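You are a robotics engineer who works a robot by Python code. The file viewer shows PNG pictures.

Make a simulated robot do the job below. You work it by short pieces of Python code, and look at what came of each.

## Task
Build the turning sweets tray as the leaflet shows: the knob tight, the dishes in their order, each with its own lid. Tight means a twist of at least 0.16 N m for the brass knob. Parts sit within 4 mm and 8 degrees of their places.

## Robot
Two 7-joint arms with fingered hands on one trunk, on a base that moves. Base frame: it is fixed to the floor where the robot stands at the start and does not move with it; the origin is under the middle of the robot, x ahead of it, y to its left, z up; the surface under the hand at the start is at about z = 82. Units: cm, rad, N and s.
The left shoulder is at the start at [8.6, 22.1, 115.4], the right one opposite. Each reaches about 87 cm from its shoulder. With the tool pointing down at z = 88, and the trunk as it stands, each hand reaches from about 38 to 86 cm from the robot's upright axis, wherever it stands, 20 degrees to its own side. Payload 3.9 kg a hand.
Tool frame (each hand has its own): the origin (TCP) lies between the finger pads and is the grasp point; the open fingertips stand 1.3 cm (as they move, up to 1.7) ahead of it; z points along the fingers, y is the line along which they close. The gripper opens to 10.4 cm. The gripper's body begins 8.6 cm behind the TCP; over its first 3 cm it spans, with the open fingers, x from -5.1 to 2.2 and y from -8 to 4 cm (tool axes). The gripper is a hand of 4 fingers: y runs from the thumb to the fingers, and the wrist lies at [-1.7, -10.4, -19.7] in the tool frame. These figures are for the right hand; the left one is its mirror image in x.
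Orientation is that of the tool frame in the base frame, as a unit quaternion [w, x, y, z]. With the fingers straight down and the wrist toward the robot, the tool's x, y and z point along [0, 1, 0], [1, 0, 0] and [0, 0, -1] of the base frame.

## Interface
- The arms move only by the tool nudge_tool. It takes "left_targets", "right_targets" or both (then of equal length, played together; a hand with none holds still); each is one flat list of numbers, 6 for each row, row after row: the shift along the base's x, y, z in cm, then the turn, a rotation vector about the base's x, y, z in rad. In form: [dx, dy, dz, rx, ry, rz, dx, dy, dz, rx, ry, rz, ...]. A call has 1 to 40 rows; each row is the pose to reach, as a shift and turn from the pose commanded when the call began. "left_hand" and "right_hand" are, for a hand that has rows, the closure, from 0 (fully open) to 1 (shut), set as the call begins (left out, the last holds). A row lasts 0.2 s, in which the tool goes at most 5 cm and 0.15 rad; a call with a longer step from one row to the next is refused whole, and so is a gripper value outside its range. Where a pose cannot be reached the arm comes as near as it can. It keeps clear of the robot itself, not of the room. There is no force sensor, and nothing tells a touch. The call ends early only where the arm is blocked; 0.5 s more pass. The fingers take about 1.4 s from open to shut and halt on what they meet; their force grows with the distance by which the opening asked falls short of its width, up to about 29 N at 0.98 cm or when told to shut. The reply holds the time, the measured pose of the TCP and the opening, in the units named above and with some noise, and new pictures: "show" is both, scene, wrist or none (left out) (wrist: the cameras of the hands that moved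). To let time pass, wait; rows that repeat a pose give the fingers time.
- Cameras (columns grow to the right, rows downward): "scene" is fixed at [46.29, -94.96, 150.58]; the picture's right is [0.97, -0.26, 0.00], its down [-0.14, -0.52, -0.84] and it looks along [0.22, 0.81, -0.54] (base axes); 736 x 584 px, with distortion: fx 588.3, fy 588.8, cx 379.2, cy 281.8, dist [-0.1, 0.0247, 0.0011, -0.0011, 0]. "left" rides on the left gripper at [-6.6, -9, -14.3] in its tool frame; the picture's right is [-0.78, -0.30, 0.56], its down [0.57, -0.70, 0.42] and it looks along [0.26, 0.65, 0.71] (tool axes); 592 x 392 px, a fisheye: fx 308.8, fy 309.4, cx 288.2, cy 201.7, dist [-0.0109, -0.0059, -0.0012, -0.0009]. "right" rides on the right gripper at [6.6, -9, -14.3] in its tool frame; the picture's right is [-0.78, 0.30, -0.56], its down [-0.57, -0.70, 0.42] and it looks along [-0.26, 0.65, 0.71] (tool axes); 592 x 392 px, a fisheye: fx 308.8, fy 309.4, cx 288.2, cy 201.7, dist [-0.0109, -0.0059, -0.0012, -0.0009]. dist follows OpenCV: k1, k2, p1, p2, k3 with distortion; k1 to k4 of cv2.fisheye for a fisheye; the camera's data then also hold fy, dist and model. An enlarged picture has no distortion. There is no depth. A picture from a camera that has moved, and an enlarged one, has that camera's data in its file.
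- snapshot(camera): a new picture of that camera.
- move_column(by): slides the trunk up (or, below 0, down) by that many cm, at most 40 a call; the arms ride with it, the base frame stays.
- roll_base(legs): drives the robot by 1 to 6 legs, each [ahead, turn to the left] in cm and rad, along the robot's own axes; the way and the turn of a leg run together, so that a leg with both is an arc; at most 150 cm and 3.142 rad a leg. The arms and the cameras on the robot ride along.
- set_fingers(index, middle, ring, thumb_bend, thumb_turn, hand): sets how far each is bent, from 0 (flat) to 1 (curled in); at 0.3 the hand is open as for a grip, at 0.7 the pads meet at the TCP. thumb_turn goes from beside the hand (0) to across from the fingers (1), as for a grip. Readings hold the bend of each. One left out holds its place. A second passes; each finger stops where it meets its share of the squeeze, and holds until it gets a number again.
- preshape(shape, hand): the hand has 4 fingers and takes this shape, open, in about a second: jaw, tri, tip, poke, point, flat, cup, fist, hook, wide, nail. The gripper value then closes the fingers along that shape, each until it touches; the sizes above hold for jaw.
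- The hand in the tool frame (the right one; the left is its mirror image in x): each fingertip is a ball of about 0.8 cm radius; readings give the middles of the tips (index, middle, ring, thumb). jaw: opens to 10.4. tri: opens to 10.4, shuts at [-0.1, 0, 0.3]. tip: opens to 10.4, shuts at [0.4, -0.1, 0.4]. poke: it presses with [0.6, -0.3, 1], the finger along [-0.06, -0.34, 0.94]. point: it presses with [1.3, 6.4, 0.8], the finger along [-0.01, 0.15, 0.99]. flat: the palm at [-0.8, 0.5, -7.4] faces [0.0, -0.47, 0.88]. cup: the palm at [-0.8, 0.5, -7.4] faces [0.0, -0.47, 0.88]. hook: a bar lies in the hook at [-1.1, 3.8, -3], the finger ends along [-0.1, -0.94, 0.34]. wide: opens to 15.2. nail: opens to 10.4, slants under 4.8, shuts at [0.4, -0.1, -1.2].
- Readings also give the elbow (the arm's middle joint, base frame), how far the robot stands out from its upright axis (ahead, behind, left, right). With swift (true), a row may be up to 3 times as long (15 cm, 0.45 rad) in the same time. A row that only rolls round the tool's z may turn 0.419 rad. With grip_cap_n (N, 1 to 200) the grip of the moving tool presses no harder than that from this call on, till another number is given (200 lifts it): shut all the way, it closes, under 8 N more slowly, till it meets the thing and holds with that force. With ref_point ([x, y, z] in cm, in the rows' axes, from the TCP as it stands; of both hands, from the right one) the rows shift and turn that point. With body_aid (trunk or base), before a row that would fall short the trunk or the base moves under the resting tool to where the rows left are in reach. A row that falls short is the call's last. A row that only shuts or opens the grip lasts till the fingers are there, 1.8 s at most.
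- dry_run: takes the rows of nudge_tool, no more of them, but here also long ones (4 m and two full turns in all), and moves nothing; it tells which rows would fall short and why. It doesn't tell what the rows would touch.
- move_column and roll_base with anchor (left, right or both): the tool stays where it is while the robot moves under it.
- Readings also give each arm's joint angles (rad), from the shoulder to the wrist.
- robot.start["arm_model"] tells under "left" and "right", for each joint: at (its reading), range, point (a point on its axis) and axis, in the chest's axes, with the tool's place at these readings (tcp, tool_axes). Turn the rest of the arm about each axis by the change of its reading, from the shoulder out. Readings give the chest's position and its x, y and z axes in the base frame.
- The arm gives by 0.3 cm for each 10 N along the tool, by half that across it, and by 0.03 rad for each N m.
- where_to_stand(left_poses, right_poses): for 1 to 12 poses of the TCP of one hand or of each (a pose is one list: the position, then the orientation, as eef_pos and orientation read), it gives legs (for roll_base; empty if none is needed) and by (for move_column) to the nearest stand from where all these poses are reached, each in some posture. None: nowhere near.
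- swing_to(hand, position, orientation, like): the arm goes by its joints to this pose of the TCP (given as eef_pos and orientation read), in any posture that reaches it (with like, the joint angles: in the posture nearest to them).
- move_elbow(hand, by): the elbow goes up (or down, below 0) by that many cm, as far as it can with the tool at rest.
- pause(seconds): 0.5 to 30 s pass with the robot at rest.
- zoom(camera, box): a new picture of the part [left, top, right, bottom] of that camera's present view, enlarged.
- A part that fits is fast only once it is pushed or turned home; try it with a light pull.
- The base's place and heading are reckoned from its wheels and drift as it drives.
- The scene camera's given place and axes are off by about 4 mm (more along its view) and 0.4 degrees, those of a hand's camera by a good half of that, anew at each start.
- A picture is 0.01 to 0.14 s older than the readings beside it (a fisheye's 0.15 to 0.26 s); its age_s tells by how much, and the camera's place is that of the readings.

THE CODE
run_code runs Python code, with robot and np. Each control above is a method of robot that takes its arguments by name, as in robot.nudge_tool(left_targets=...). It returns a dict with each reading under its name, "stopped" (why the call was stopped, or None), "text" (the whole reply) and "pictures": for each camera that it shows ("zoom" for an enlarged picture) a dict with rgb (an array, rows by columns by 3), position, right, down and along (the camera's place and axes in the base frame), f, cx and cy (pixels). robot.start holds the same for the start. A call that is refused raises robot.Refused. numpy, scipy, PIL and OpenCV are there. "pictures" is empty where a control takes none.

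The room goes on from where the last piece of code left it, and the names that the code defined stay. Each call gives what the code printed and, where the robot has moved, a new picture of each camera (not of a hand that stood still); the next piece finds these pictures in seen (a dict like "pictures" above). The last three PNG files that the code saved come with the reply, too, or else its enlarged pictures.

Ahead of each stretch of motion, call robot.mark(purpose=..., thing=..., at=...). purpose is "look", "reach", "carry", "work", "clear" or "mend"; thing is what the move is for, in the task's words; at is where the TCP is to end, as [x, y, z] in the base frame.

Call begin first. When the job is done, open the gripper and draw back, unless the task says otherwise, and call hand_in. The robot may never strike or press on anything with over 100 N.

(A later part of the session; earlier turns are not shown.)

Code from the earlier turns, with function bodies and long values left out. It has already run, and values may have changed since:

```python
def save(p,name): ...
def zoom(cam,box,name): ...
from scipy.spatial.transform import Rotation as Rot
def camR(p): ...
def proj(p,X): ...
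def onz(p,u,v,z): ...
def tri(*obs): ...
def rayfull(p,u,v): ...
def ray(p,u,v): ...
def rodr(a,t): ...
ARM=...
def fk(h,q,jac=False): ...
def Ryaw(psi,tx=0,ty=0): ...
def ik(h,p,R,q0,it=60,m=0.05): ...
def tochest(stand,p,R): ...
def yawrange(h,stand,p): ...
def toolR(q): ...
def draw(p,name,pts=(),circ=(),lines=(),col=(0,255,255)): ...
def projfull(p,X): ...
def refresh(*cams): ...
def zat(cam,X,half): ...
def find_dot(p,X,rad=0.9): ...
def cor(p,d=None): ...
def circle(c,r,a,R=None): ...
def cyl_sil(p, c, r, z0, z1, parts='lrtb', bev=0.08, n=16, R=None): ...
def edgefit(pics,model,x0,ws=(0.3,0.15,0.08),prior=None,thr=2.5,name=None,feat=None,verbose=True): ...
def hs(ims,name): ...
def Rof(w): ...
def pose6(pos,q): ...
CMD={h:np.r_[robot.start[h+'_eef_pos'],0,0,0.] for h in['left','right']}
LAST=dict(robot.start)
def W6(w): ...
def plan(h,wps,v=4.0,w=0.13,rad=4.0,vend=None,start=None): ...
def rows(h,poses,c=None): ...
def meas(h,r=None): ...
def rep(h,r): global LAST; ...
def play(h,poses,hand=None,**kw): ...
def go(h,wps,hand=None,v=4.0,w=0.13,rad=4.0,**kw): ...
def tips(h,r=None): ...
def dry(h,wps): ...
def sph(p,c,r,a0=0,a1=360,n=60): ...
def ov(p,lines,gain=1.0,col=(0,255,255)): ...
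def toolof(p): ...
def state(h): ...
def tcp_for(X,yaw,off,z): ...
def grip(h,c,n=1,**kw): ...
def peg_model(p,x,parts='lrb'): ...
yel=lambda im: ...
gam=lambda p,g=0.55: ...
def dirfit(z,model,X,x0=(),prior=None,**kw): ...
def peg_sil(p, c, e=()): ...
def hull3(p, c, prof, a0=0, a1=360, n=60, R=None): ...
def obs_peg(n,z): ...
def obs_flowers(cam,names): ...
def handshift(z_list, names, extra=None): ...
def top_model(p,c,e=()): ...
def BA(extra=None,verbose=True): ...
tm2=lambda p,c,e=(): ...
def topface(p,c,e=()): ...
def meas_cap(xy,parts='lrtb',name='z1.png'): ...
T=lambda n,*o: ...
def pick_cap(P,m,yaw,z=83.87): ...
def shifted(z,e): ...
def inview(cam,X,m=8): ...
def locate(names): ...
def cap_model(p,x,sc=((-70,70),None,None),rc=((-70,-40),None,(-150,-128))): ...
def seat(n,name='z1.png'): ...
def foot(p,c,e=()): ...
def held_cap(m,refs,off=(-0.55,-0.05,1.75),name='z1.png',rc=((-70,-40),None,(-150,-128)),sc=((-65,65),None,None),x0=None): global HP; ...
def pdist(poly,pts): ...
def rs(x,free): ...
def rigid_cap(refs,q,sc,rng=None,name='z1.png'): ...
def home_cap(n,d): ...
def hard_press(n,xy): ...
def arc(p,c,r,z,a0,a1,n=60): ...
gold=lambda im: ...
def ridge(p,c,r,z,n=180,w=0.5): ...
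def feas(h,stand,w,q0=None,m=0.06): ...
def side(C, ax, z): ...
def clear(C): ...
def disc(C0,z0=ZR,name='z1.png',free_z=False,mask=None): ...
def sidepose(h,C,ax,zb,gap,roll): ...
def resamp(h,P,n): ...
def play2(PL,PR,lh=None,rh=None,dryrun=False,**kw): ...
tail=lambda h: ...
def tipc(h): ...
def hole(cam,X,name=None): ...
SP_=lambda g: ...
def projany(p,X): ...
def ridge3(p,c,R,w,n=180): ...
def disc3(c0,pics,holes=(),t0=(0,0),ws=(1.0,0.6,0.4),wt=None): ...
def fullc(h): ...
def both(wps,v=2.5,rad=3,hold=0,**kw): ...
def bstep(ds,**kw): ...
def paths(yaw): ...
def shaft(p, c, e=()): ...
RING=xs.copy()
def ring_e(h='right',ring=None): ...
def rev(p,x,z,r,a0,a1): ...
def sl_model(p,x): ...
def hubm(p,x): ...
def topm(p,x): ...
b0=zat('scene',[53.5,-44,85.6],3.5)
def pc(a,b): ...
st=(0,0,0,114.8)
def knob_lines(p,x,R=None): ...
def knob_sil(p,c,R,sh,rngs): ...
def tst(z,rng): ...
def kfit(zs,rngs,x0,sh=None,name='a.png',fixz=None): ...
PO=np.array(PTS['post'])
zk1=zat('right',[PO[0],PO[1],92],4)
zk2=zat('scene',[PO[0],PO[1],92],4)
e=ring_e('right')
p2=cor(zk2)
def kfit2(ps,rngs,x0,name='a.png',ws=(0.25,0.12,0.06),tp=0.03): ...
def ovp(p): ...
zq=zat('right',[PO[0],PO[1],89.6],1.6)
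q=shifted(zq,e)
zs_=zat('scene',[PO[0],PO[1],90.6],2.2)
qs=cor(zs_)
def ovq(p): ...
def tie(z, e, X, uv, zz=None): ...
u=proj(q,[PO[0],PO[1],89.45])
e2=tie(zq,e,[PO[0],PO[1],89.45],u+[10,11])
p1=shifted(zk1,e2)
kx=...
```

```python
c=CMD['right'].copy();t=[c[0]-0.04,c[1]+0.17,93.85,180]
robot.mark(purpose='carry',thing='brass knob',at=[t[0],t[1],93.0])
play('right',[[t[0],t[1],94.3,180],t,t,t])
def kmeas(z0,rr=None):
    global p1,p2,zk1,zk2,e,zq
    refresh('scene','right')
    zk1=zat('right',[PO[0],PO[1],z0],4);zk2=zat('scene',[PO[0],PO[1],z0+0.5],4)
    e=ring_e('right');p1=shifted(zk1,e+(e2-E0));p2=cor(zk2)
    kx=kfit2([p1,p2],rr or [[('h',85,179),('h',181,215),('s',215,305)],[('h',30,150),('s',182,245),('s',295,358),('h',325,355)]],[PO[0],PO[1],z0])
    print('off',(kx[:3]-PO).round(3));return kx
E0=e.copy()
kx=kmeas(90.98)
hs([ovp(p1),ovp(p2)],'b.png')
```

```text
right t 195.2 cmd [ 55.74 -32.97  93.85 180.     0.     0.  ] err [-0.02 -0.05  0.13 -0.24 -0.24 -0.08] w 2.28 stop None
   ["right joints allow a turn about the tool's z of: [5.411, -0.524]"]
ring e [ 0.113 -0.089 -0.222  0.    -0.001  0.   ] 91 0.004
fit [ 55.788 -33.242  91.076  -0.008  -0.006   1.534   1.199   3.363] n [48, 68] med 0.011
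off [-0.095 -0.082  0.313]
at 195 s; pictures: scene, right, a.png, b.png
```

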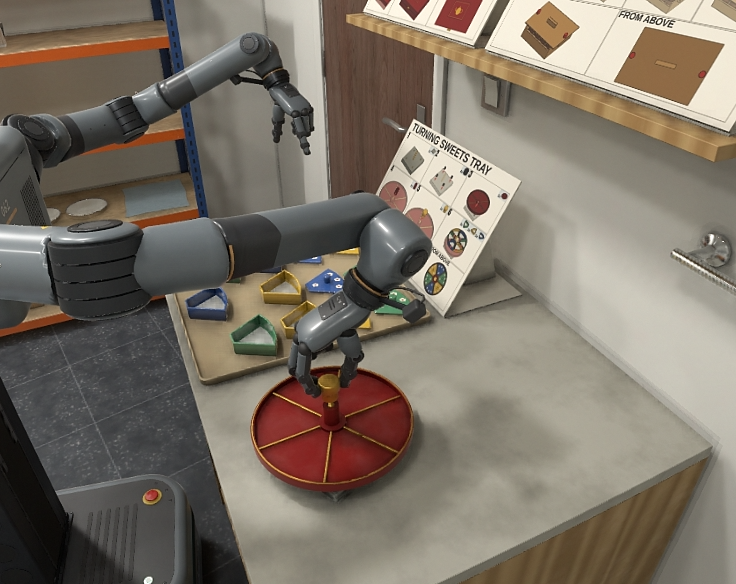

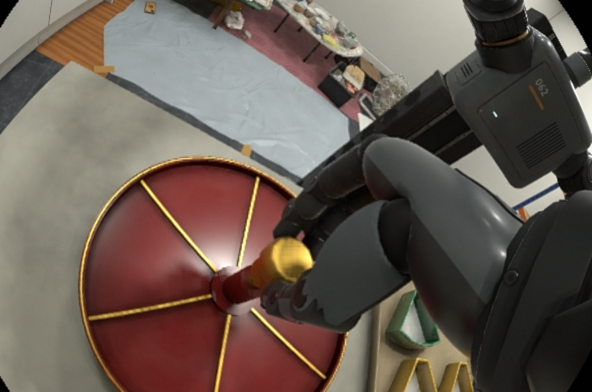

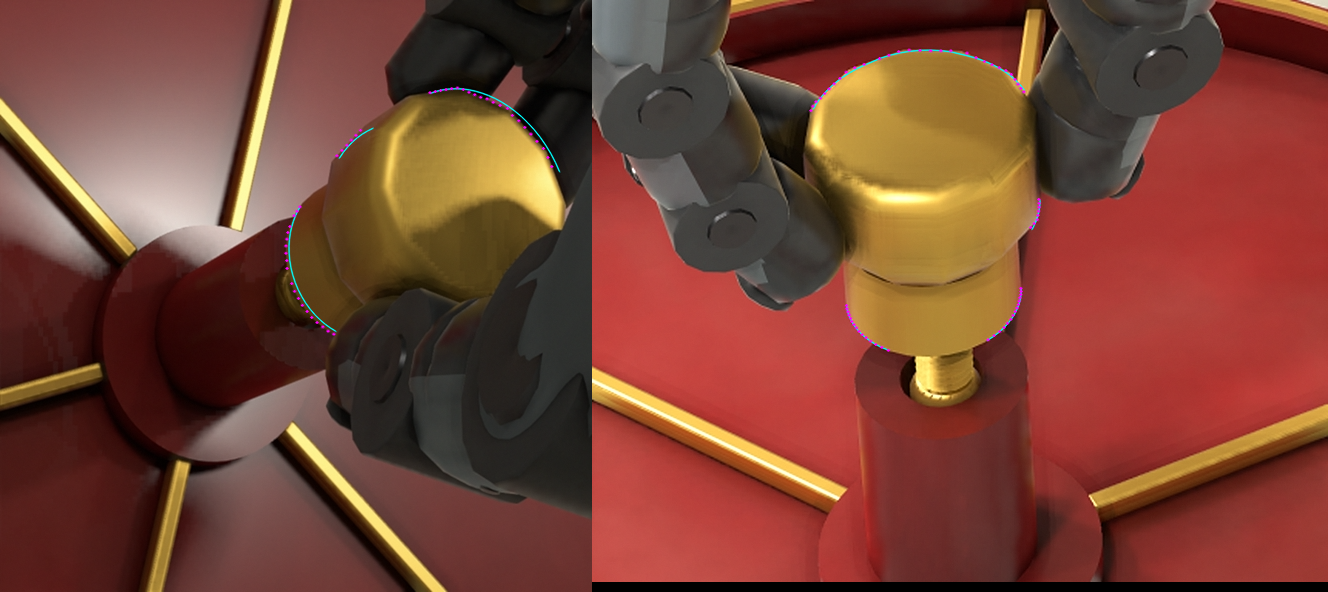

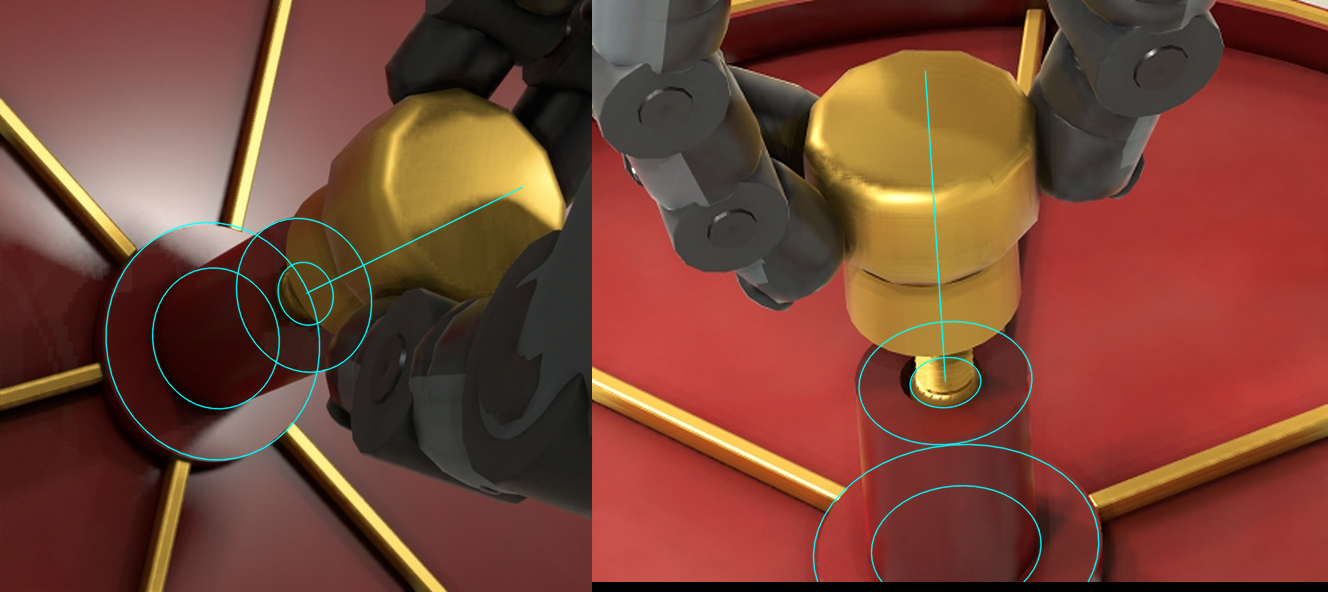

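```python
c=CMD['right'].copy();x_,y_=c[0]+0.06,c[1]+0.05
play('right',[[x_,y_,z,180] for z in (93.75,93.5,93.25,93.15,93.15,93.15)])
kx=kmeas(90.3)
hs([ovp(p1),ovp(p2)],'b.png')
```

```text
right t 196.5 cmd [ 55.8  -32.92  93.15 180.     0.     0.  ] err [-0.03  0.   -0.02 -0.24 -0.24 -0.08] w 2.28 stop None
   ["right joints allow a turn about the tool's z of: [5.411, -0.524]"]
ring e [ 0.162 -0.01  -0.261  0.001 -0.001 -0.   ] 76 0.004
fit [ 55.91  -33.297  90.23   -0.044   0.002   1.554   1.198   3.311] n [51, 68] med 0.013
off [ 0.026 -0.136 -0.533]
at 197 s; pictures: scene, right, a.png, b.png
```

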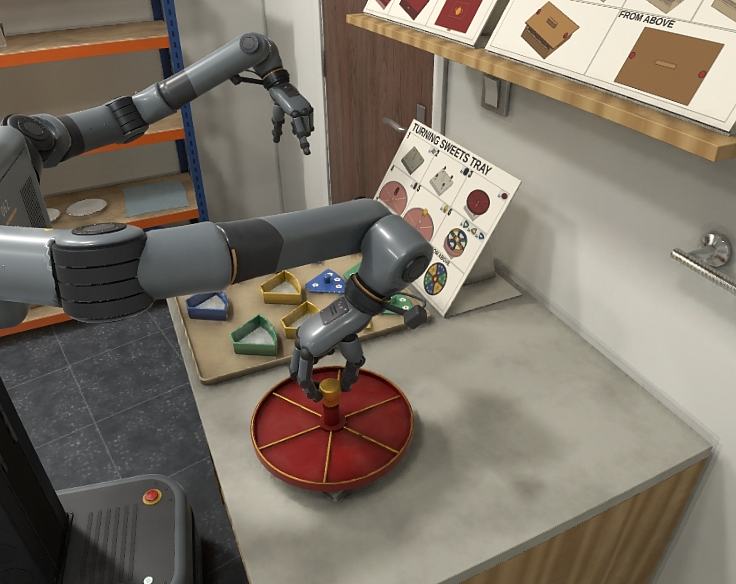

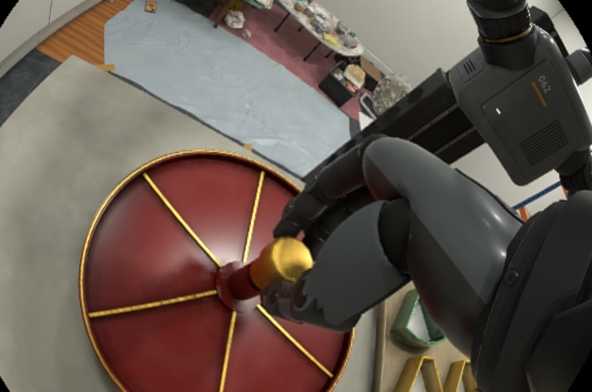

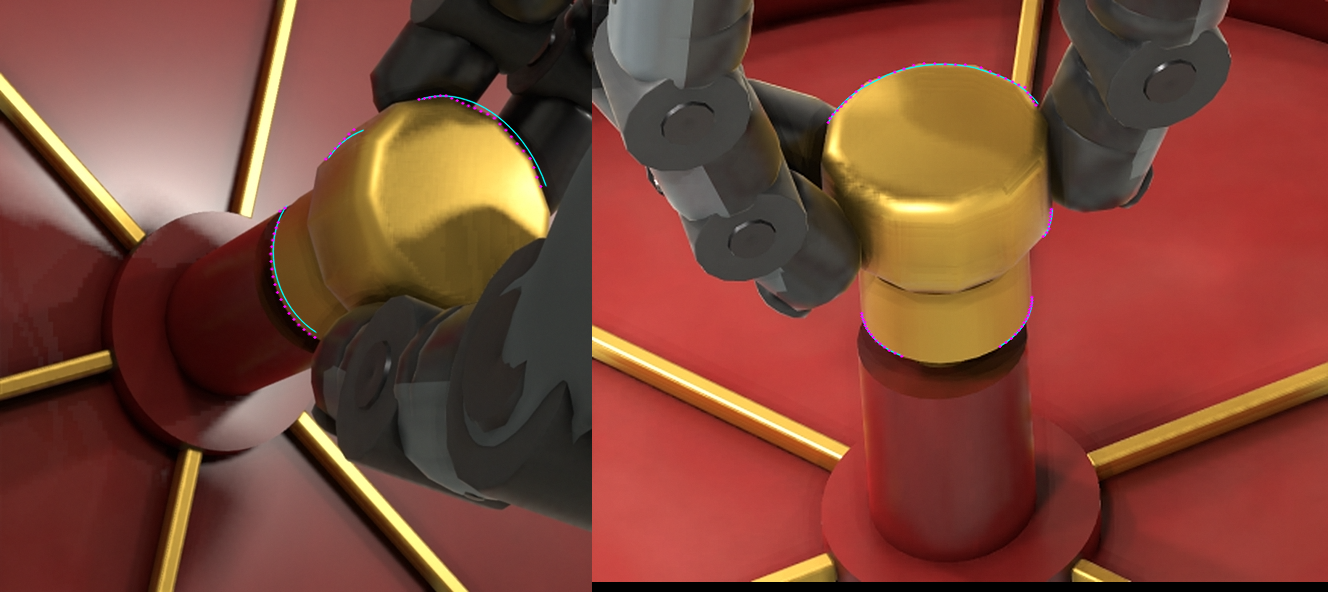

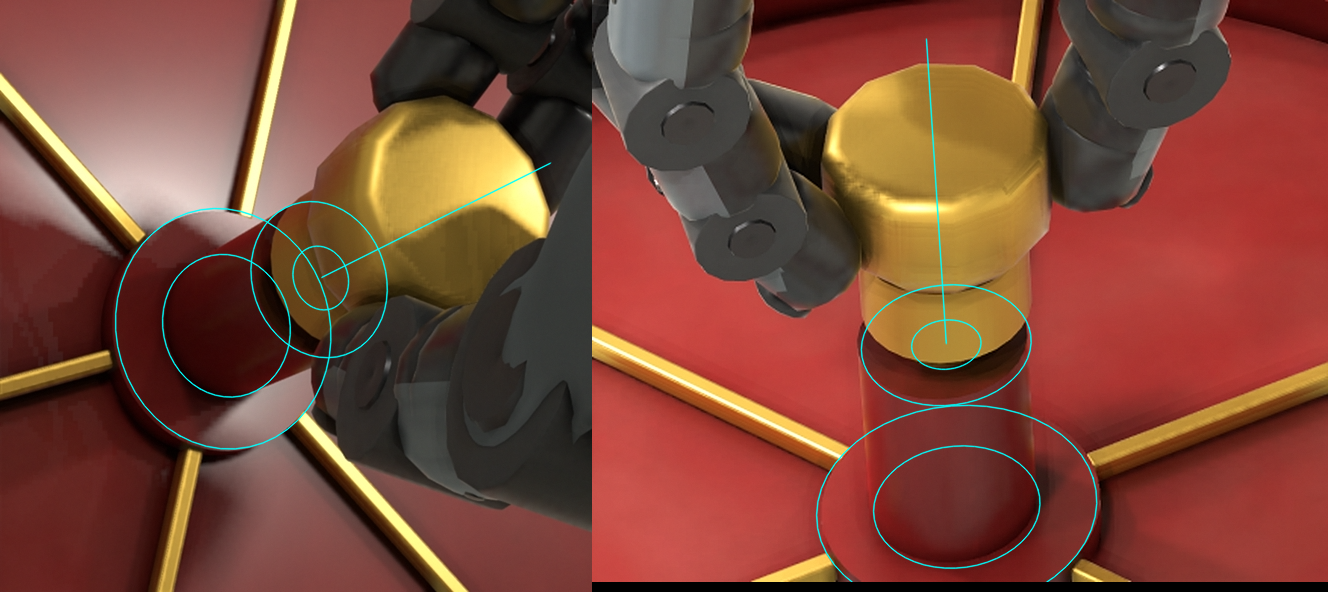

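```python
play('right',[[x_,y_,z,180] for z in (92.85,92.6,92.45,92.45,92.45)])
def kz(z0,name='c.png',rng=None):
    # scene only: foot height with the knob on the post's axis
    global zk2
    refresh('scene');zk2=zat('scene',[PO[0],PO[1],91.0],3);p=cor(zk2);p['rng']=rng or [('s',200,340)]
    m=lambda p,x:knob_sil(p,np.array([x[0],PO[1],x[1]]),np.eye(3),(1.56,1.2,3.35,1.55),p['rng'])
    return edgefit([p],m,[PO[0],z0],ws=(0.25,0.12,0.06),name=name)
kx=kmeas(89.8);kz(89.8)
```

```text
right t 197.6 cmd [ 55.8  -32.92  92.45 180.     0.     0.  ] err [-0.14  0.03  0.35 -0.32 -0.08 -0.08] w 2.34 stop None
   ["right joints allow a turn about the tool's z of: [2.618, -0.524]"]
ring e [ 0.127 -0.055 -0.331  0.002 -0.002 -0.   ] 71 0.005
fit [ 55.87  -33.278  90.044  -0.046   0.004   1.547   1.198   3.331] n [51, 68] med 0.012
off [-0.014 -0.117 -0.72 ]
fit [55.883 89.984] n [35] med 0.002
at 198 s; pictures: scene, a.png, c.png
```

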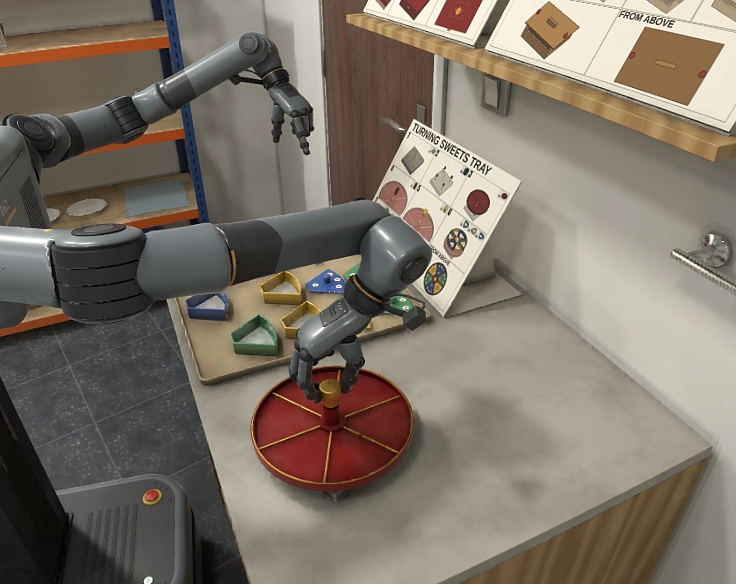

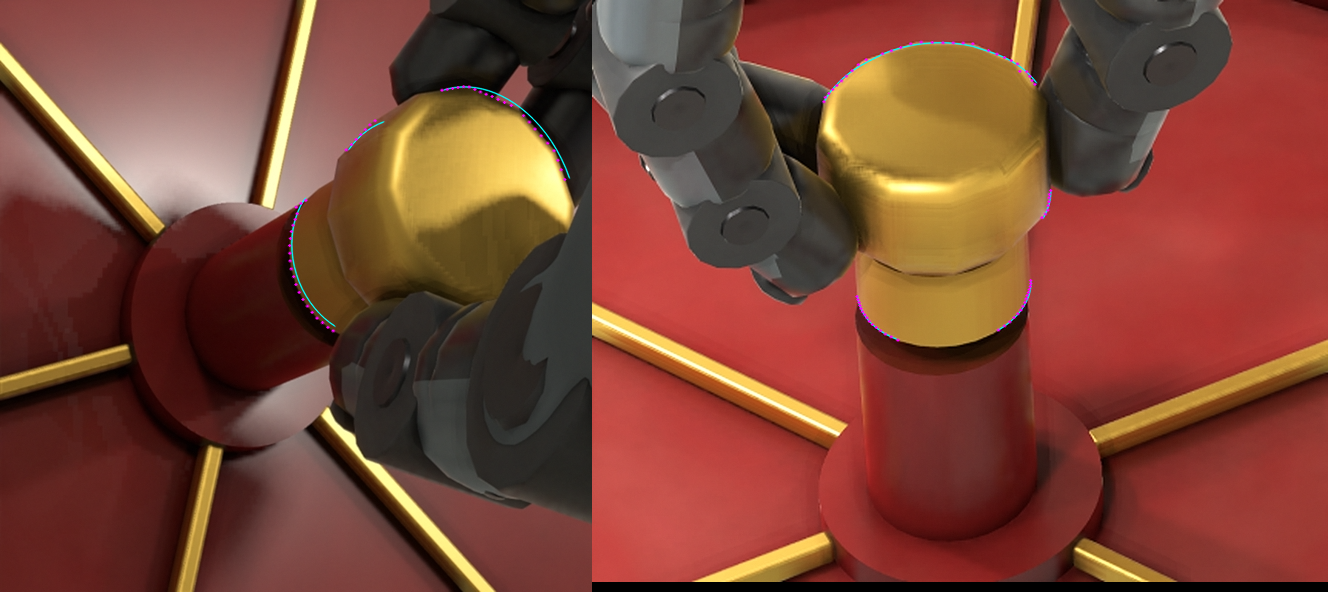

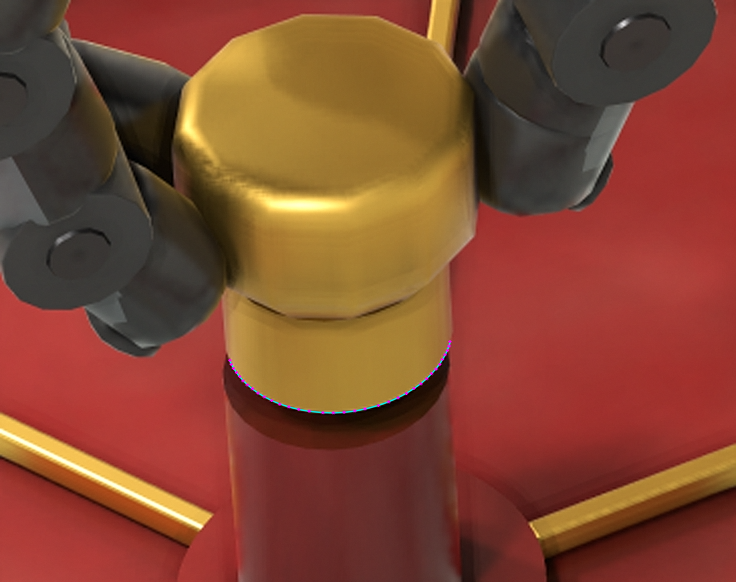

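```python
KO=(0.25,-0.12)
def turnrows(y0,y1,z0,z1,step=8.0,ko=None):
    ko=KO if ko is None else ko
    n=int(np.ceil(abs(y1-y0)/step))+1;k=np.arange(n)+0.5;sp=np.minimum(1,np.minimum(k/1.2+0.1,(n-k)/1.2+0.1));s=np.cumsum(sp)/sp.sum()
    return [tcp_for(PO,y0+(y1-y0)*a,ko,z0+(z1-z0)*a) for a in s]
P=turnrows(180,60,92.6,92.5)
robot.mark(purpose='work',thing='brass knob',at=P[-1][:3])
play('right',P+[P[-1]])
kz(89.85);b2=zat('scene',[53.5,-44,85.6],3.5);print(pc(b0,b2));zk1=zat('right',[PO[0],PO[1],90.5],4)
hs([zk1,gam(b2)],'a.png');print(LAST['right_fingertips'],LAST['right_elbow'])
```

```text
right t 201.5 cmd [ 56.16 -33.18  92.5   60.     0.     0.  ] err [-0.14  0.12  0.38 -0.27 -0.22  0.06] w 2.32 stop None
   ["right joints allow a turn about the tool's z of: [0.524, -2.618]"]
fit [55.875 89.931] n [27] med 0.006
(((0.1332507032095691, -0.770685025662317), 0.9032122103542751), 6606.6)
[[0.83, 1.94, 0.38], [-1.02, 1.57, 0.26], [-3.03, -0.46, -6.53], [-0.1, -2.27, 0.29]] [19.52, -47.97, 123.49]
at 201 s; pictures: scene, right, c.png, a.png
```

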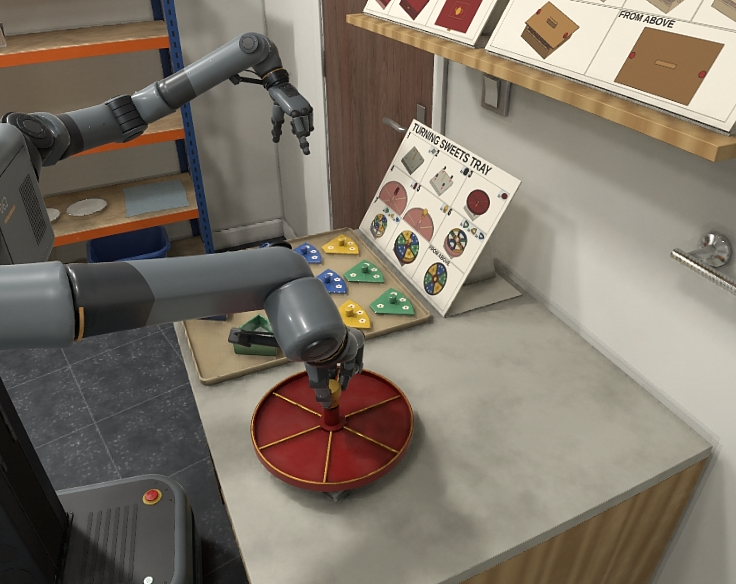

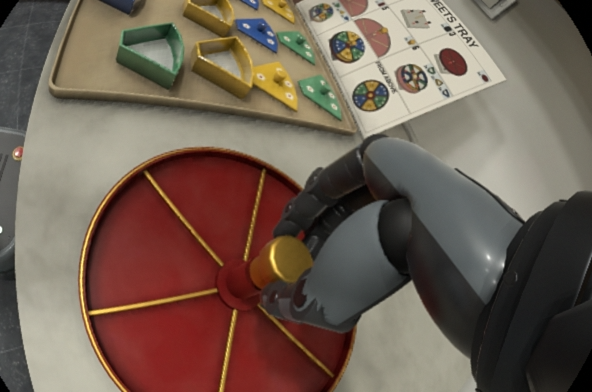

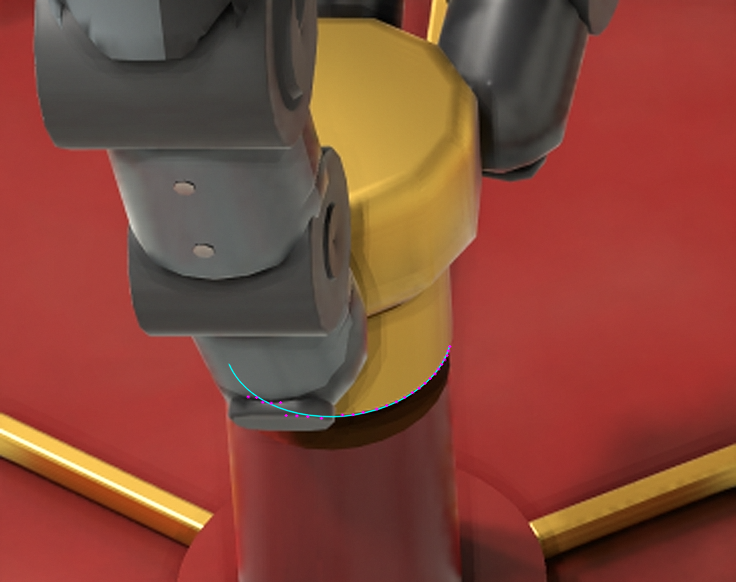

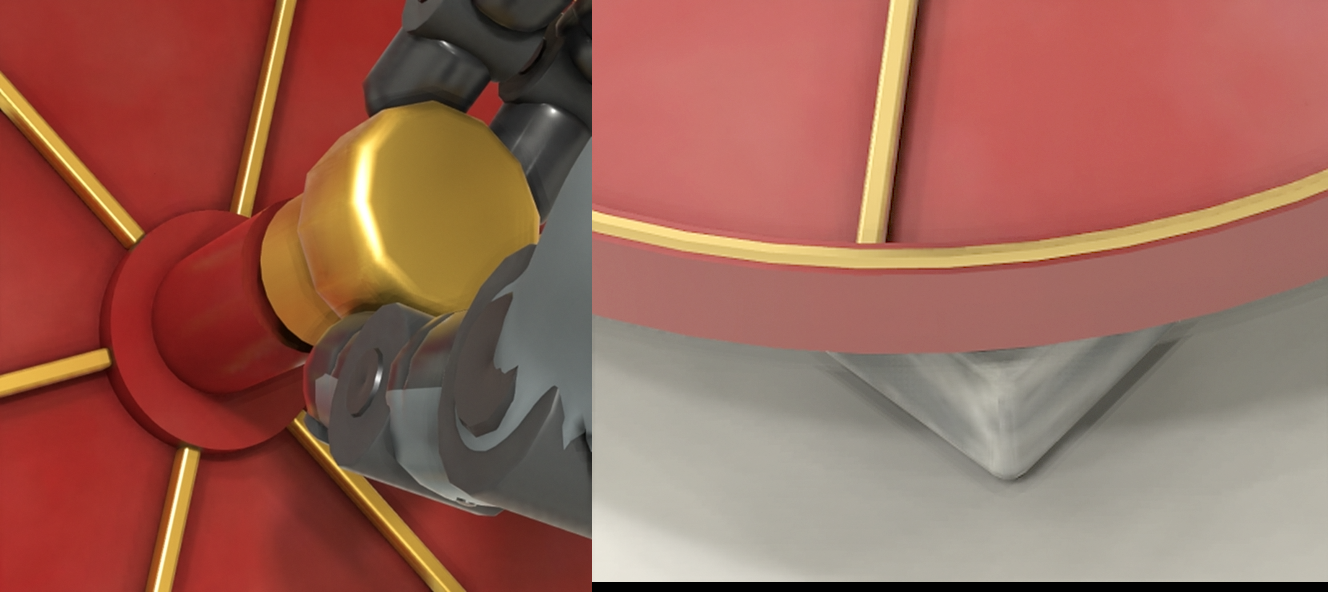

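```python
for ye in (-120,-110,-100,-90,-80):
    P=turnrows(60,ye,92.55,92.5)
    r=robot.dry_run(right_targets=rows('right',np.array([W6(p) for p in P])));print(ye,len(P),r['text'].split('\n')[0][:200])
    if r['text'].startswith('every'):break
ye+=5
P=turnrows(60,ye,92.6,92.55)
robot.mark(purpose='work',thing='brass knob',at=P[-1][:3])
play('right',P+[P[-1]])
refresh('right');kz(89.87);b2=zat('scene',[53.5,-44,85.6],3.5);print(pc(b0,b2));zk1b=zat('right',[PO[0],PO[1],90.5],4)
hs([zk1,zk1b,gam(b2)],'a.png');print(LAST['right_fingertips'],LAST['right_elbow'],LAST['right_joint angles'])
```

```text
-120 24 every row is in reach
right t 206.3 cmd [  55.61  -33.16   92.55 -115.      0.      0.  ] err [-0.02  0.    0.12  0.18 -0.04  0.36] w 2.27 stop None
   ["right joints allow a turn about the tool's z of: [0.175, -2.443]"]
fit [55.885 89.879] n [35] med 0.002
(((0.12402154067098081, -0.6350419433528032), 0.9013975185818143), 6606.6)
[[0.85, 1.8, 0.36], [-1.13, 1.55, 0.41], [-3.03, -0.46, -6.53], [-0.1, -2.27, 0.29]] [29.74, -41.1, 122.53] [1.567, 1.173, -1.689, 1.756, 1.557, -1.843, 2.85]
at 206 s; pictures: scene, right, c.png, a.png
```

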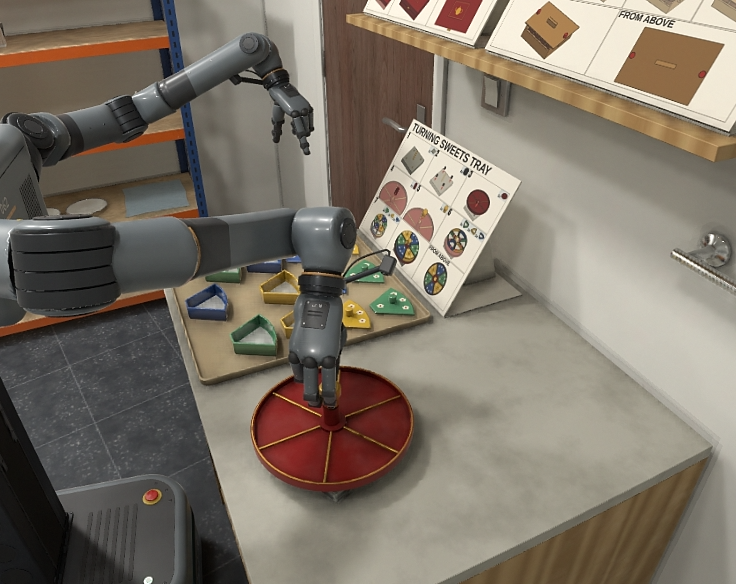

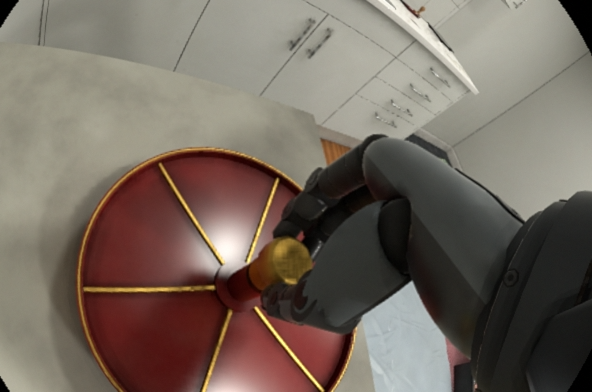

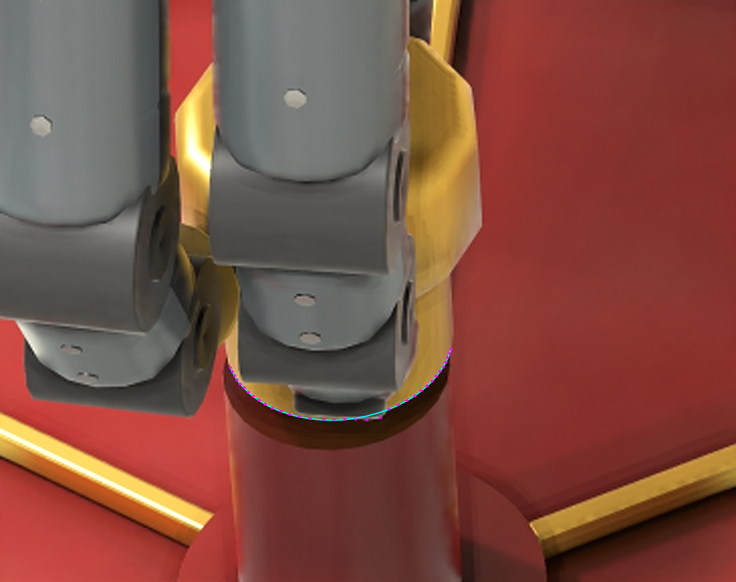

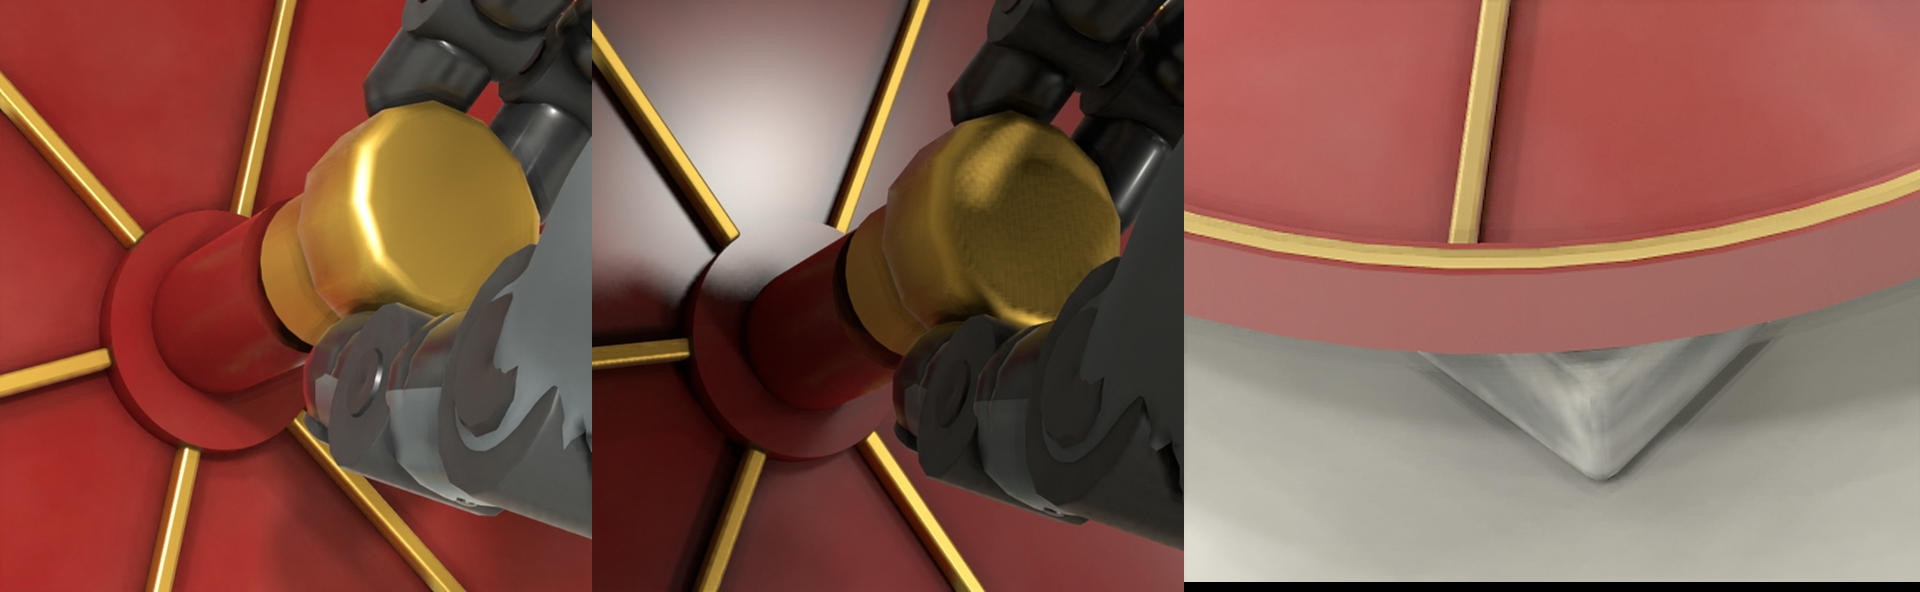

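```python
def rollrows(xyz,y0,y1,step):
    n=int(np.ceil(abs(y1-y0)/step+0.9));k=np.arange(n)+0.5;sp=np.minimum(1,np.minimum(k/1.0+0.05,(n-k)/1.0+0.05));s=np.cumsum(sp)/sp.sum()
    return [[*xyz,y0+(y1-y0)*a] for a in s]
def windback(zt,y1=185):
    c=CMD['right'].copy();xyz=[PO[0],PO[1]+0.03,zt]
    robot.mark(purpose='reach',thing='brass knob',at=xyz)
    P=[c[:4],[*xyz,c[3]+6]]+rollrows(xyz,c[3]+6,y1,22)
    r=robot.dry_run(right_targets=rows('right',np.array([W6(p) for p in P])));tx=r['text'].split('\n')[0]
    if not tx.startswith('every'):print(tx);raise RuntimeError
    play('right',P,hand=0.57)
def stroke(y1,cap=8,step=17,close=True):
    c=CMD['right'].copy();robot.mark(purpose='work',thing='brass knob',at=list(c[:3]))
    P=([c[:4]] if close else [])+rollrows(c[:3],c[3],y1,step)
    r=robot.dry_run(right_targets=rows('right',np.array([W6(p) for p in P])));tx=r['text'].split('\n')[0]
    if not tx.startswith('every'):print(tx);raise RuntimeError
    play('right',P,hand=1.0,grip_cap_n=cap)
def kcheck(z0):
    global b2,zk1b
    refresh('right');x=kz(z0);b2=zat('scene',[53.5,-44,85.6],3.5);print(pc(b0,b2));zk1b=zat('right',[PO[0],PO[1],90.5],4)
    hs([gam(zk1b,0.7),gam(b2)],'a.png');print(LAST['right_fingertips'],LAST['right_elbow']);return x
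windback(92.62,180)
kcheck(89.87)
```

```text
right hand would fall short: row 11, 12, 13, 14, 15, 16, 17 (row 11: joint 3, 7 at its end (1 is at the shoulder); short by 0.2 cm and 2.374 rad; another posture of the arm reaches the last pose; with body_aid the robot looks for a place from which the rows are in reach)
Traceback (most recent call last):
  File "code125", line 22, in <module>
    windback(92.62,180)
    ~~~~~~~~^^^^^^^^^^^
  File "code125", line 10, in windback
    if not tx.startswith('every'):print(tx);raise RuntimeError
                                            ^^^^^^^^^^^^^^^^^^
RuntimeError
at 206 s; pictures: scene
```

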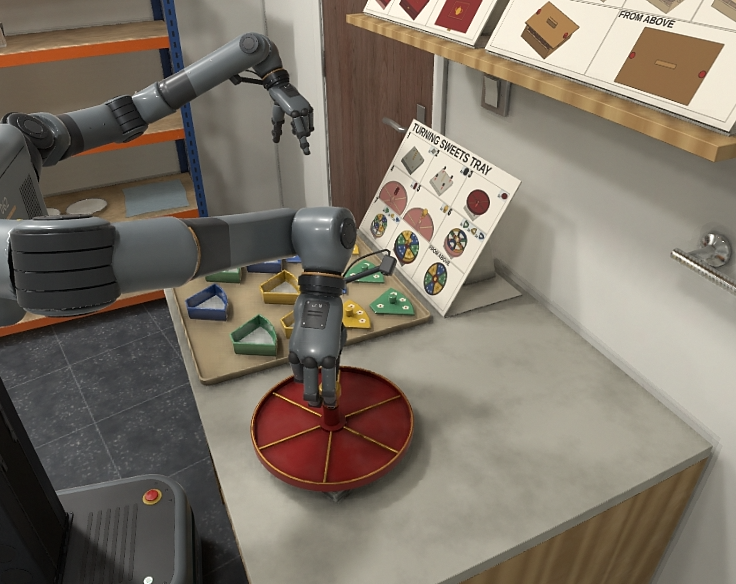

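```python
print(ARM['right'].keys());print([np.round(j['range'],2) for j in robot.start['arm_model']['right']['joints']] if 'joints' in robot.start['arm_model']['right'] else robot.start['arm_model']['right'])
c=CMD['right'].copy();xyz=[PO[0],PO[1]+0.03,92.62]
for step in (8,11,14,17,20):
    P=[c[:4],[*xyz,c[3]+6]]+rollrows(xyz,c[3]+6,180,step)
    r=robot.dry_run(right_targets=rows('right',np.array([W6(p) for p in P[:40]])));print(step,len(P),r['text'].split('\n')[0][:200])
```

```text
dict_keys(['at', 'rng', 'pt', 'ax', 'tcp', 'R'])
{'at': [0.61558, 1.56661, -0.04817, 2.16438, 1.46102, -1.52577, 0.76777], 'range': [[-1.15192, 2.96706], [-0.40143, 2.56563], [-2.56563, 2.56563], [0.03491, 2.51327], [-2.86234, 2.86234], [-2.00713, 2.00713], [-3.00197, 3.00197]], 'point': [[6.98, -15.35, 0.01], [8.17, -22.19, 0.37], [9.67, -30.72, 0.79], [15.68, -50.12, 3.29], [24.06, -44.69, 8.59], [41.41, -33.04, 20.35], [44.72, -33.04, 15.96]], 'axis': [[-0.0001, -0.9553, 0.2956], [-0.8163, -0.1707, -0.5518], [0.173, -0.9837, 0.0484], [-0.5112, -0.0476, 0.8582], [0.6012, 0.6938, 0.3966], [0.5545, -0.7195, 0.418], [0.6019, -0.0001, -0.7986]], 'slides': [False, False, False, False, False, False, False], 'tcp': [51.86, -31.36, 0.7], 'tool_axes': [[0.0001, 1.0, 0.0], [1.0, -0.0001, 0.0001], [0.0001, 0.0, -1.0]]}
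8 40 right hand would fall short: row 25, 26, 27, 28, 29, 30, 31, 32, 33, 34, 35, 36, 37, 38, 39, 40 (row 25: joint 3, 7 at its end (1 is at the shoulder); short by 0.1 cm and 2.391 rad; another posture of
11 30 right hand would fall short: row 19, 20, 21, 22, 23, 24, 25, 26, 27, 28, 29, 30 (row 19: joint 3, 7 at its end (1 is at the shoulder); short by 0.1 cm and 2.374 rad; another posture of the arm reaches
14 24 right hand would fall short: row 16, 17, 18, 19, 20, 21, 22, 23, 24 (row 16: joint 3, 7 at its end (1 is at the shoulder); short by 0.1 cm and 2.217 rad; another posture of the arm reaches the last po
17 20 right hand would fall short: row 13, 14, 15, 16, 17, 18, 19, 20 (row 13: joint 3, 7 at its end (1 is at the shoulder); short by 0.1 cm and 2.356 rad; another posture of the arm reaches the last pose; 
20 18 right hand would fall short: row 12, 13, 14, 15, 16, 17, 18 (row 12: joint 3, 7 at its end (1 is at the shoulder); short by 0.2 cm and 2.234 rad; another posture of the arm reaches the last pose; with
at 206 s; pictures: scene
```

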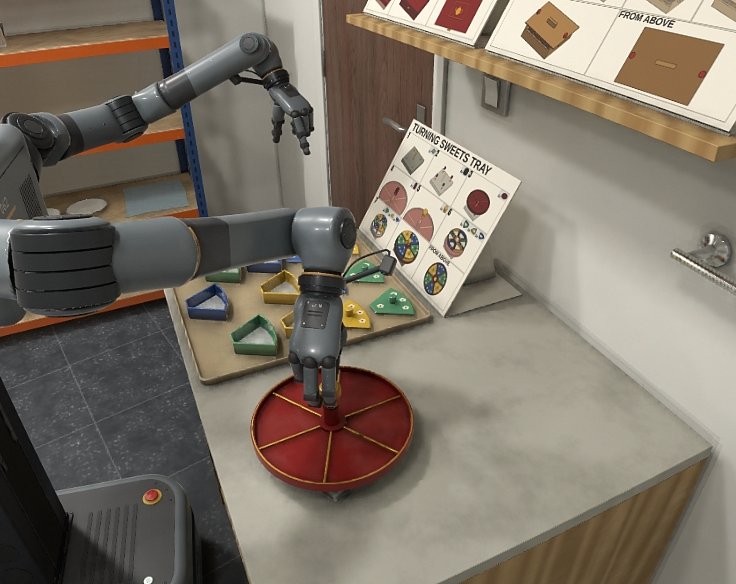

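```python
import matplotlib;matplotlib.use('Agg');import matplotlib.pyplot as plt
def selfmotion(h,w,q0,m=0.02):
    p,R=tochest(st,w[:3],Rof(W6(w)));q,e=ik(h,p,R,q0,200,m)
    if e>0.1:return None
    out=[]
    for sg in (1,-1):
        qq=q.copy();prev=None;o=[]
        for k in range(200):
            _,_,J,Pj=fk(h,qq,True);n=np.linalg.svd(J)[2][-1]
            if prev is None:n=n*sg*np.sign(n[2])
            elif n@prev<0:n=-n
            prev=n;q2=qq+0.05*n
            if np.any(q2<ARM[h]['rng'][:,0]+m) or np.any(q2>ARM[h]['rng'][:,1]-m):break
            qq,e=ik(h,p,R,q2,10,m)
            if e>0.1:break
            o.append(np.r_[qq,Pj[3]+[0,0,114.8]])
        out.append(o)
    return np.array(out[1][::-1]+[np.r_[q,fk(h,q,True)[3][3]+[0,0,114.8]]]+out[0])
q=np.array(LAST['right_joint angles'])
for y in range(-115,196,20):
    S=selfmotion('right',[PO[0],PO[1],92.6,y],q)
    if S is None:print(y,None);continue
    print(y,'A',S[0].round(1),'| B',S[-1].round(1),'zmin/max',S[:,9].min().round(0),S[:,9].max().round(0));q=S[np.argmin(abs(S[:,9]-118)+abs(S[:,8]+45)*0.3),:7]
```

```text
Traceback (most recent call last):
  File "code128", line 2, in <module>
    import matplotlib;matplotlib.use('Agg');import matplotlib.pyplot as plt
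    ^^^^^^^^^^^^^^^^^
ModuleNotFoundError: No module named 'matplotlib'
at 206 s; pictures: none, as the robot has not moved
```

```python
def selfmotion(h,w,q0,m=0.02):
    p,R=tochest(st,w[:3],Rof(W6(w)));q,e=ik(h,p,R,q0,200,m)
    if e>0.1:return None
    out=[]
    for sg in (1,-1):
        qq=q.copy();prev=None;o=[]
        for k in range(200):
            _,_,J,Pj=fk(h,qq,True);n=np.linalg.svd(J)[2][-1]
            if prev is None:n=n*sg*np.sign(n[2])
            elif n@prev<0:n=-n
            prev=n;q2=qq+0.05*n
            if np.any(q2<ARM[h]['rng'][:,0]+m) or np.any(q2>ARM[h]['rng'][:,1]-m):break
            qq,e=ik(h,p,R,q2,10,m)
            if e>0.1:break
            o.append(np.r_[qq,Pj[3]+[0,0,114.8]])
        out.append(o)
    return np.array(out[1][::-1]+[np.r_[q,fk(h,q,True)[3][3]+[0,0,114.8]]]+out[0])
q=np.array(LAST['right_joint angles'])
for y in range(-115,196,20):
    S=selfmotion('right',[PO[0],PO[1],92.6,y],q)
    if S is None:print(y,None);continue
    print(y,'A',S[0].round(1),'| B',S[-1].round(1),'z',S[:,9].min().round(0),S[:,9].max().round(0));q=S[np.argmin(abs(S[:,9]-118)+abs(S[:,8]+45)*0.3),:7]
```

```text
-115 A [  2.2   0.8  -2.5   1.7   2.1  -1.3   2.7  31.6 -30.4 133.4] | B [  1.3   1.2  -1.4   1.7   1.4  -2.    2.8  29.8 -42.  118.7] z 119.0 133.0
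-95 A [  2.2   0.9  -2.5   1.9   1.8  -1.3   2.6  29.6 -33.7 133.9] | B [  1.1   1.2  -1.2   1.9   1.1  -2.    2.5  27.5 -44.3 115.2] z 115.0 134.0
-75 A [  2.2   1.1  -2.5   2.    1.4  -1.2   2.5  27.1 -37.6 133.4] | B [  0.8   1.1  -0.8   2.    0.8  -2.    2.1  24.4 -45.5 108.7] z 109.0 133.0
-55 A [  2.2   1.3  -2.5   2.1   1.1  -1.1   2.2  24.  -41.8 131.7] | B [  0.6  -0.4   0.4   1.8  -0.9  -1.6   0.5  23.7 -11.9  92.8] z 90.0 132.0
-35 A [  2.1   1.5  -2.5   2.2   0.9  -0.9   1.9  20.7 -45.  129.8] | B [  0.6  -0.4   0.5   1.9  -0.7  -1.6   0.1  23.4 -11.9  92.7] z 89.0 130.0
-15 A [  2.1   1.6  -2.5   2.2   0.8  -0.7   1.6  17.8 -46.9 128.3] | B [  0.7  -0.4   0.6   2.   -0.5  -1.6  -0.3  24.6 -11.7  93.6] z 89.0 128.0
5 A [  2.1   1.7  -2.5   2.1   1.   -0.5   1.1  16.2 -47.8 127.4] | B [  0.8  -0.4   0.8   1.9  -0.4  -1.7  -0.7  27.4 -11.1  96.3] z 89.0 127.0
25 A [  2.2   1.6  -2.5   2.1   1.6  -0.4   0.3  16.8 -47.3 128.3] | B [  2.2   0.1   2.5   1.7  -1.4  -1.1  -1.8  33.7 -13.1 130.1] z 90.0 130.0
45 A [  2.2   1.5  -2.5   1.8   2.6  -0.5  -0.8  20.  -44.8 130.7] | B [  0.5   0.2   0.4   1.8   0.6  -2.   -0.7  24.3 -28.6  91.9] z 92.0 131.0
65 A [  2.1   1.4  -2.4   1.6   2.8  -0.8  -1.3  22.9 -43.7 129.9] | B [  0.5   0.5   0.3   1.7   1.   -2.   -0.9  23.8 -35.1  94.4] z 94.0 130.0
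85 A [  1.9   1.3  -2.2   1.4   2.8  -1.1  -1.6  25.4 -43.1 127.8] | B [  0.6   0.7   0.1   1.6   1.3  -2.   -1.1  24.6 -39.2  98.3] z 98.0 128.0
105 A [  1.8   1.2  -2.2   1.3   2.8  -1.3  -1.9  28.4 -41.1 126.6] | B [  0.7   0.9  -0.1   1.4   1.6  -2.   -1.4  26.  -42.  103.6] z 104.0 127.0
125 A [  1.8   1.1  -2.2   1.1   2.8  -1.5  -2.2  31.3 -38.  126. ] | B [  0.9   1.   -0.5   1.3   1.8  -2.   -1.7  28.2 -42.5 108.8] z 109.0 126.0
145 A [  1.8   0.9  -2.3   1.    2.8  -1.7  -2.5  33.5 -34.5 126.1] | B [  1.1   1.   -1.    1.2   2.   -2.   -2.1  30.4 -41.4 114.2] z 114.0 126.0
165 A [  1.9   0.8  -2.5   1.    2.8  -1.7  -2.8  34.8 -31.  126.7] | B [  1.4   1.   -1.3   1.2   2.1  -2.   -2.4  32.  -39.5 117.8] z 118.0 127.0
185 A [  1.9   0.8  -2.4   1.1   2.6  -1.7  -3.   34.4 -31.5 127.2] | B [  1.5   1.   -1.5   1.2   2.   -2.   -2.7  32.6 -38.6 119.4] z 119.0 127.0
at 206 s; pictures: none, as the robot has not moved
```

```python
windback(92.62,-20)
print(LAST['right_elbow'],LAST['right_joint angles'],LAST['right_fingertips'])
c=CMD['right'].copy()
for step in (14,22):
    P=rollrows(c[:3],c[3],180,step)
    r=robot.dry_run(right_targets=rows('right',np.array([W6(p) for p in P[:40]])));print(step,len(P),r['text'].split('\n')[0][:200])
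```

```text
right t 209.3 cmd [ 55.88 -33.13  92.62 -20.     0.     0.  ] err [-0.02 -0.16 -0.04  0.05  0.04 -0.25] w 4.53 stop None
   ["right joints allow a turn about the tool's z of: [1.92, -0.698]"]
[17.19, -48.94, 123.25] [1.484, 1.684, -1.794, 2.217, 0.85, -0.953, 1.52] [[1.03, 3.05, 0.4], [-1.15, 2.97, 0.37], [-3.02, -0.67, -5.4], [0.03, -3.11, 0.28]]
14 16 right hand would fall short: row 15, 16 (row 15: joint 3, 7 at its end (1 is at the shoulder); short by 0.1 cm and 0.524 rad; another posture of the arm reaches the last pose; with body_aid the robot 
22 10 right hand would fall short: row 9, 10 (row 9: joint 3, 7 at its end (1 is at the shoulder); short by 0.2 cm and 0.611 rad; another posture of the arm reaches the last pose; with body_aid the robot lo
at 209 s; pictures: scene, right
```

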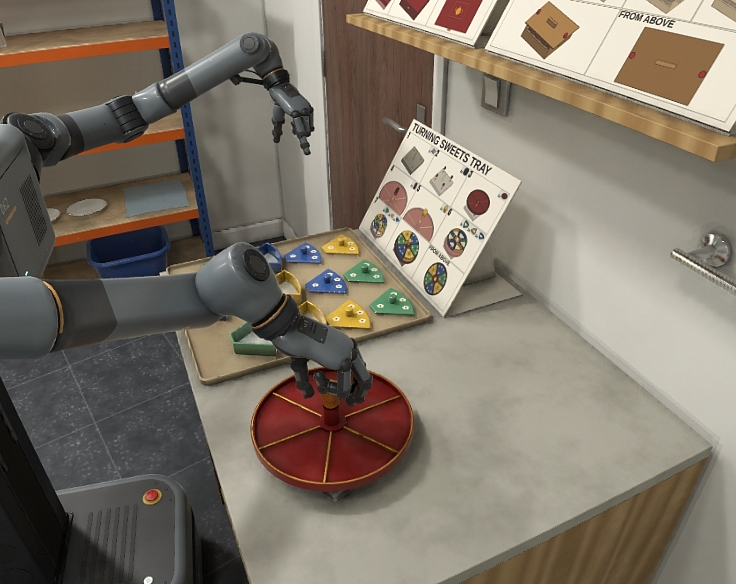

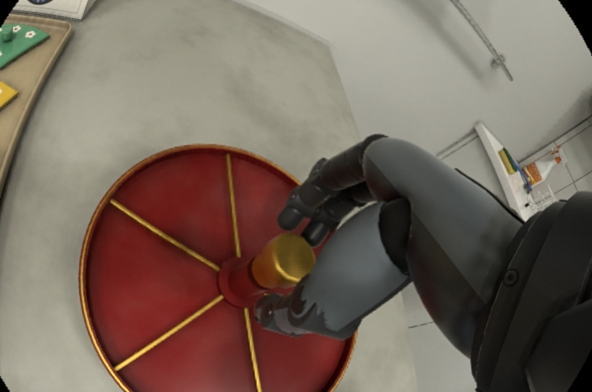

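```python
def rows(h,poses,c=None):
    c=CMD[h] if c is None else c;Rc=Rof(c);out=[];prev=np.zeros(3)
    for p in poses:
        v=Rot.from_matrix(Rof(p)@Rc.T).as_rotvec();a=np.linalg.norm(v)
        if a>1e-6:
            alt=v/a*(a-2*np.pi)
            if np.linalg.norm(alt-prev)<np.linalg.norm(v-prev):v=alt
        prev=v;out+=[round(float(t),5) for t in np.r_[p[:3]-c[:3],v]]
    return out
for ye in (180,190):
    P=rollrows(c[:3],c[3],ye,22)
    r=robot.dry_run(right_targets=rows('right',np.array([W6(p) for p in P[:40]])));print(ye,len(P),r['text'].split('\n')[0][:200])
```

```text
180 10 every row is in reach
190 11 every row is in reach
at 209 s; pictures: scene
```

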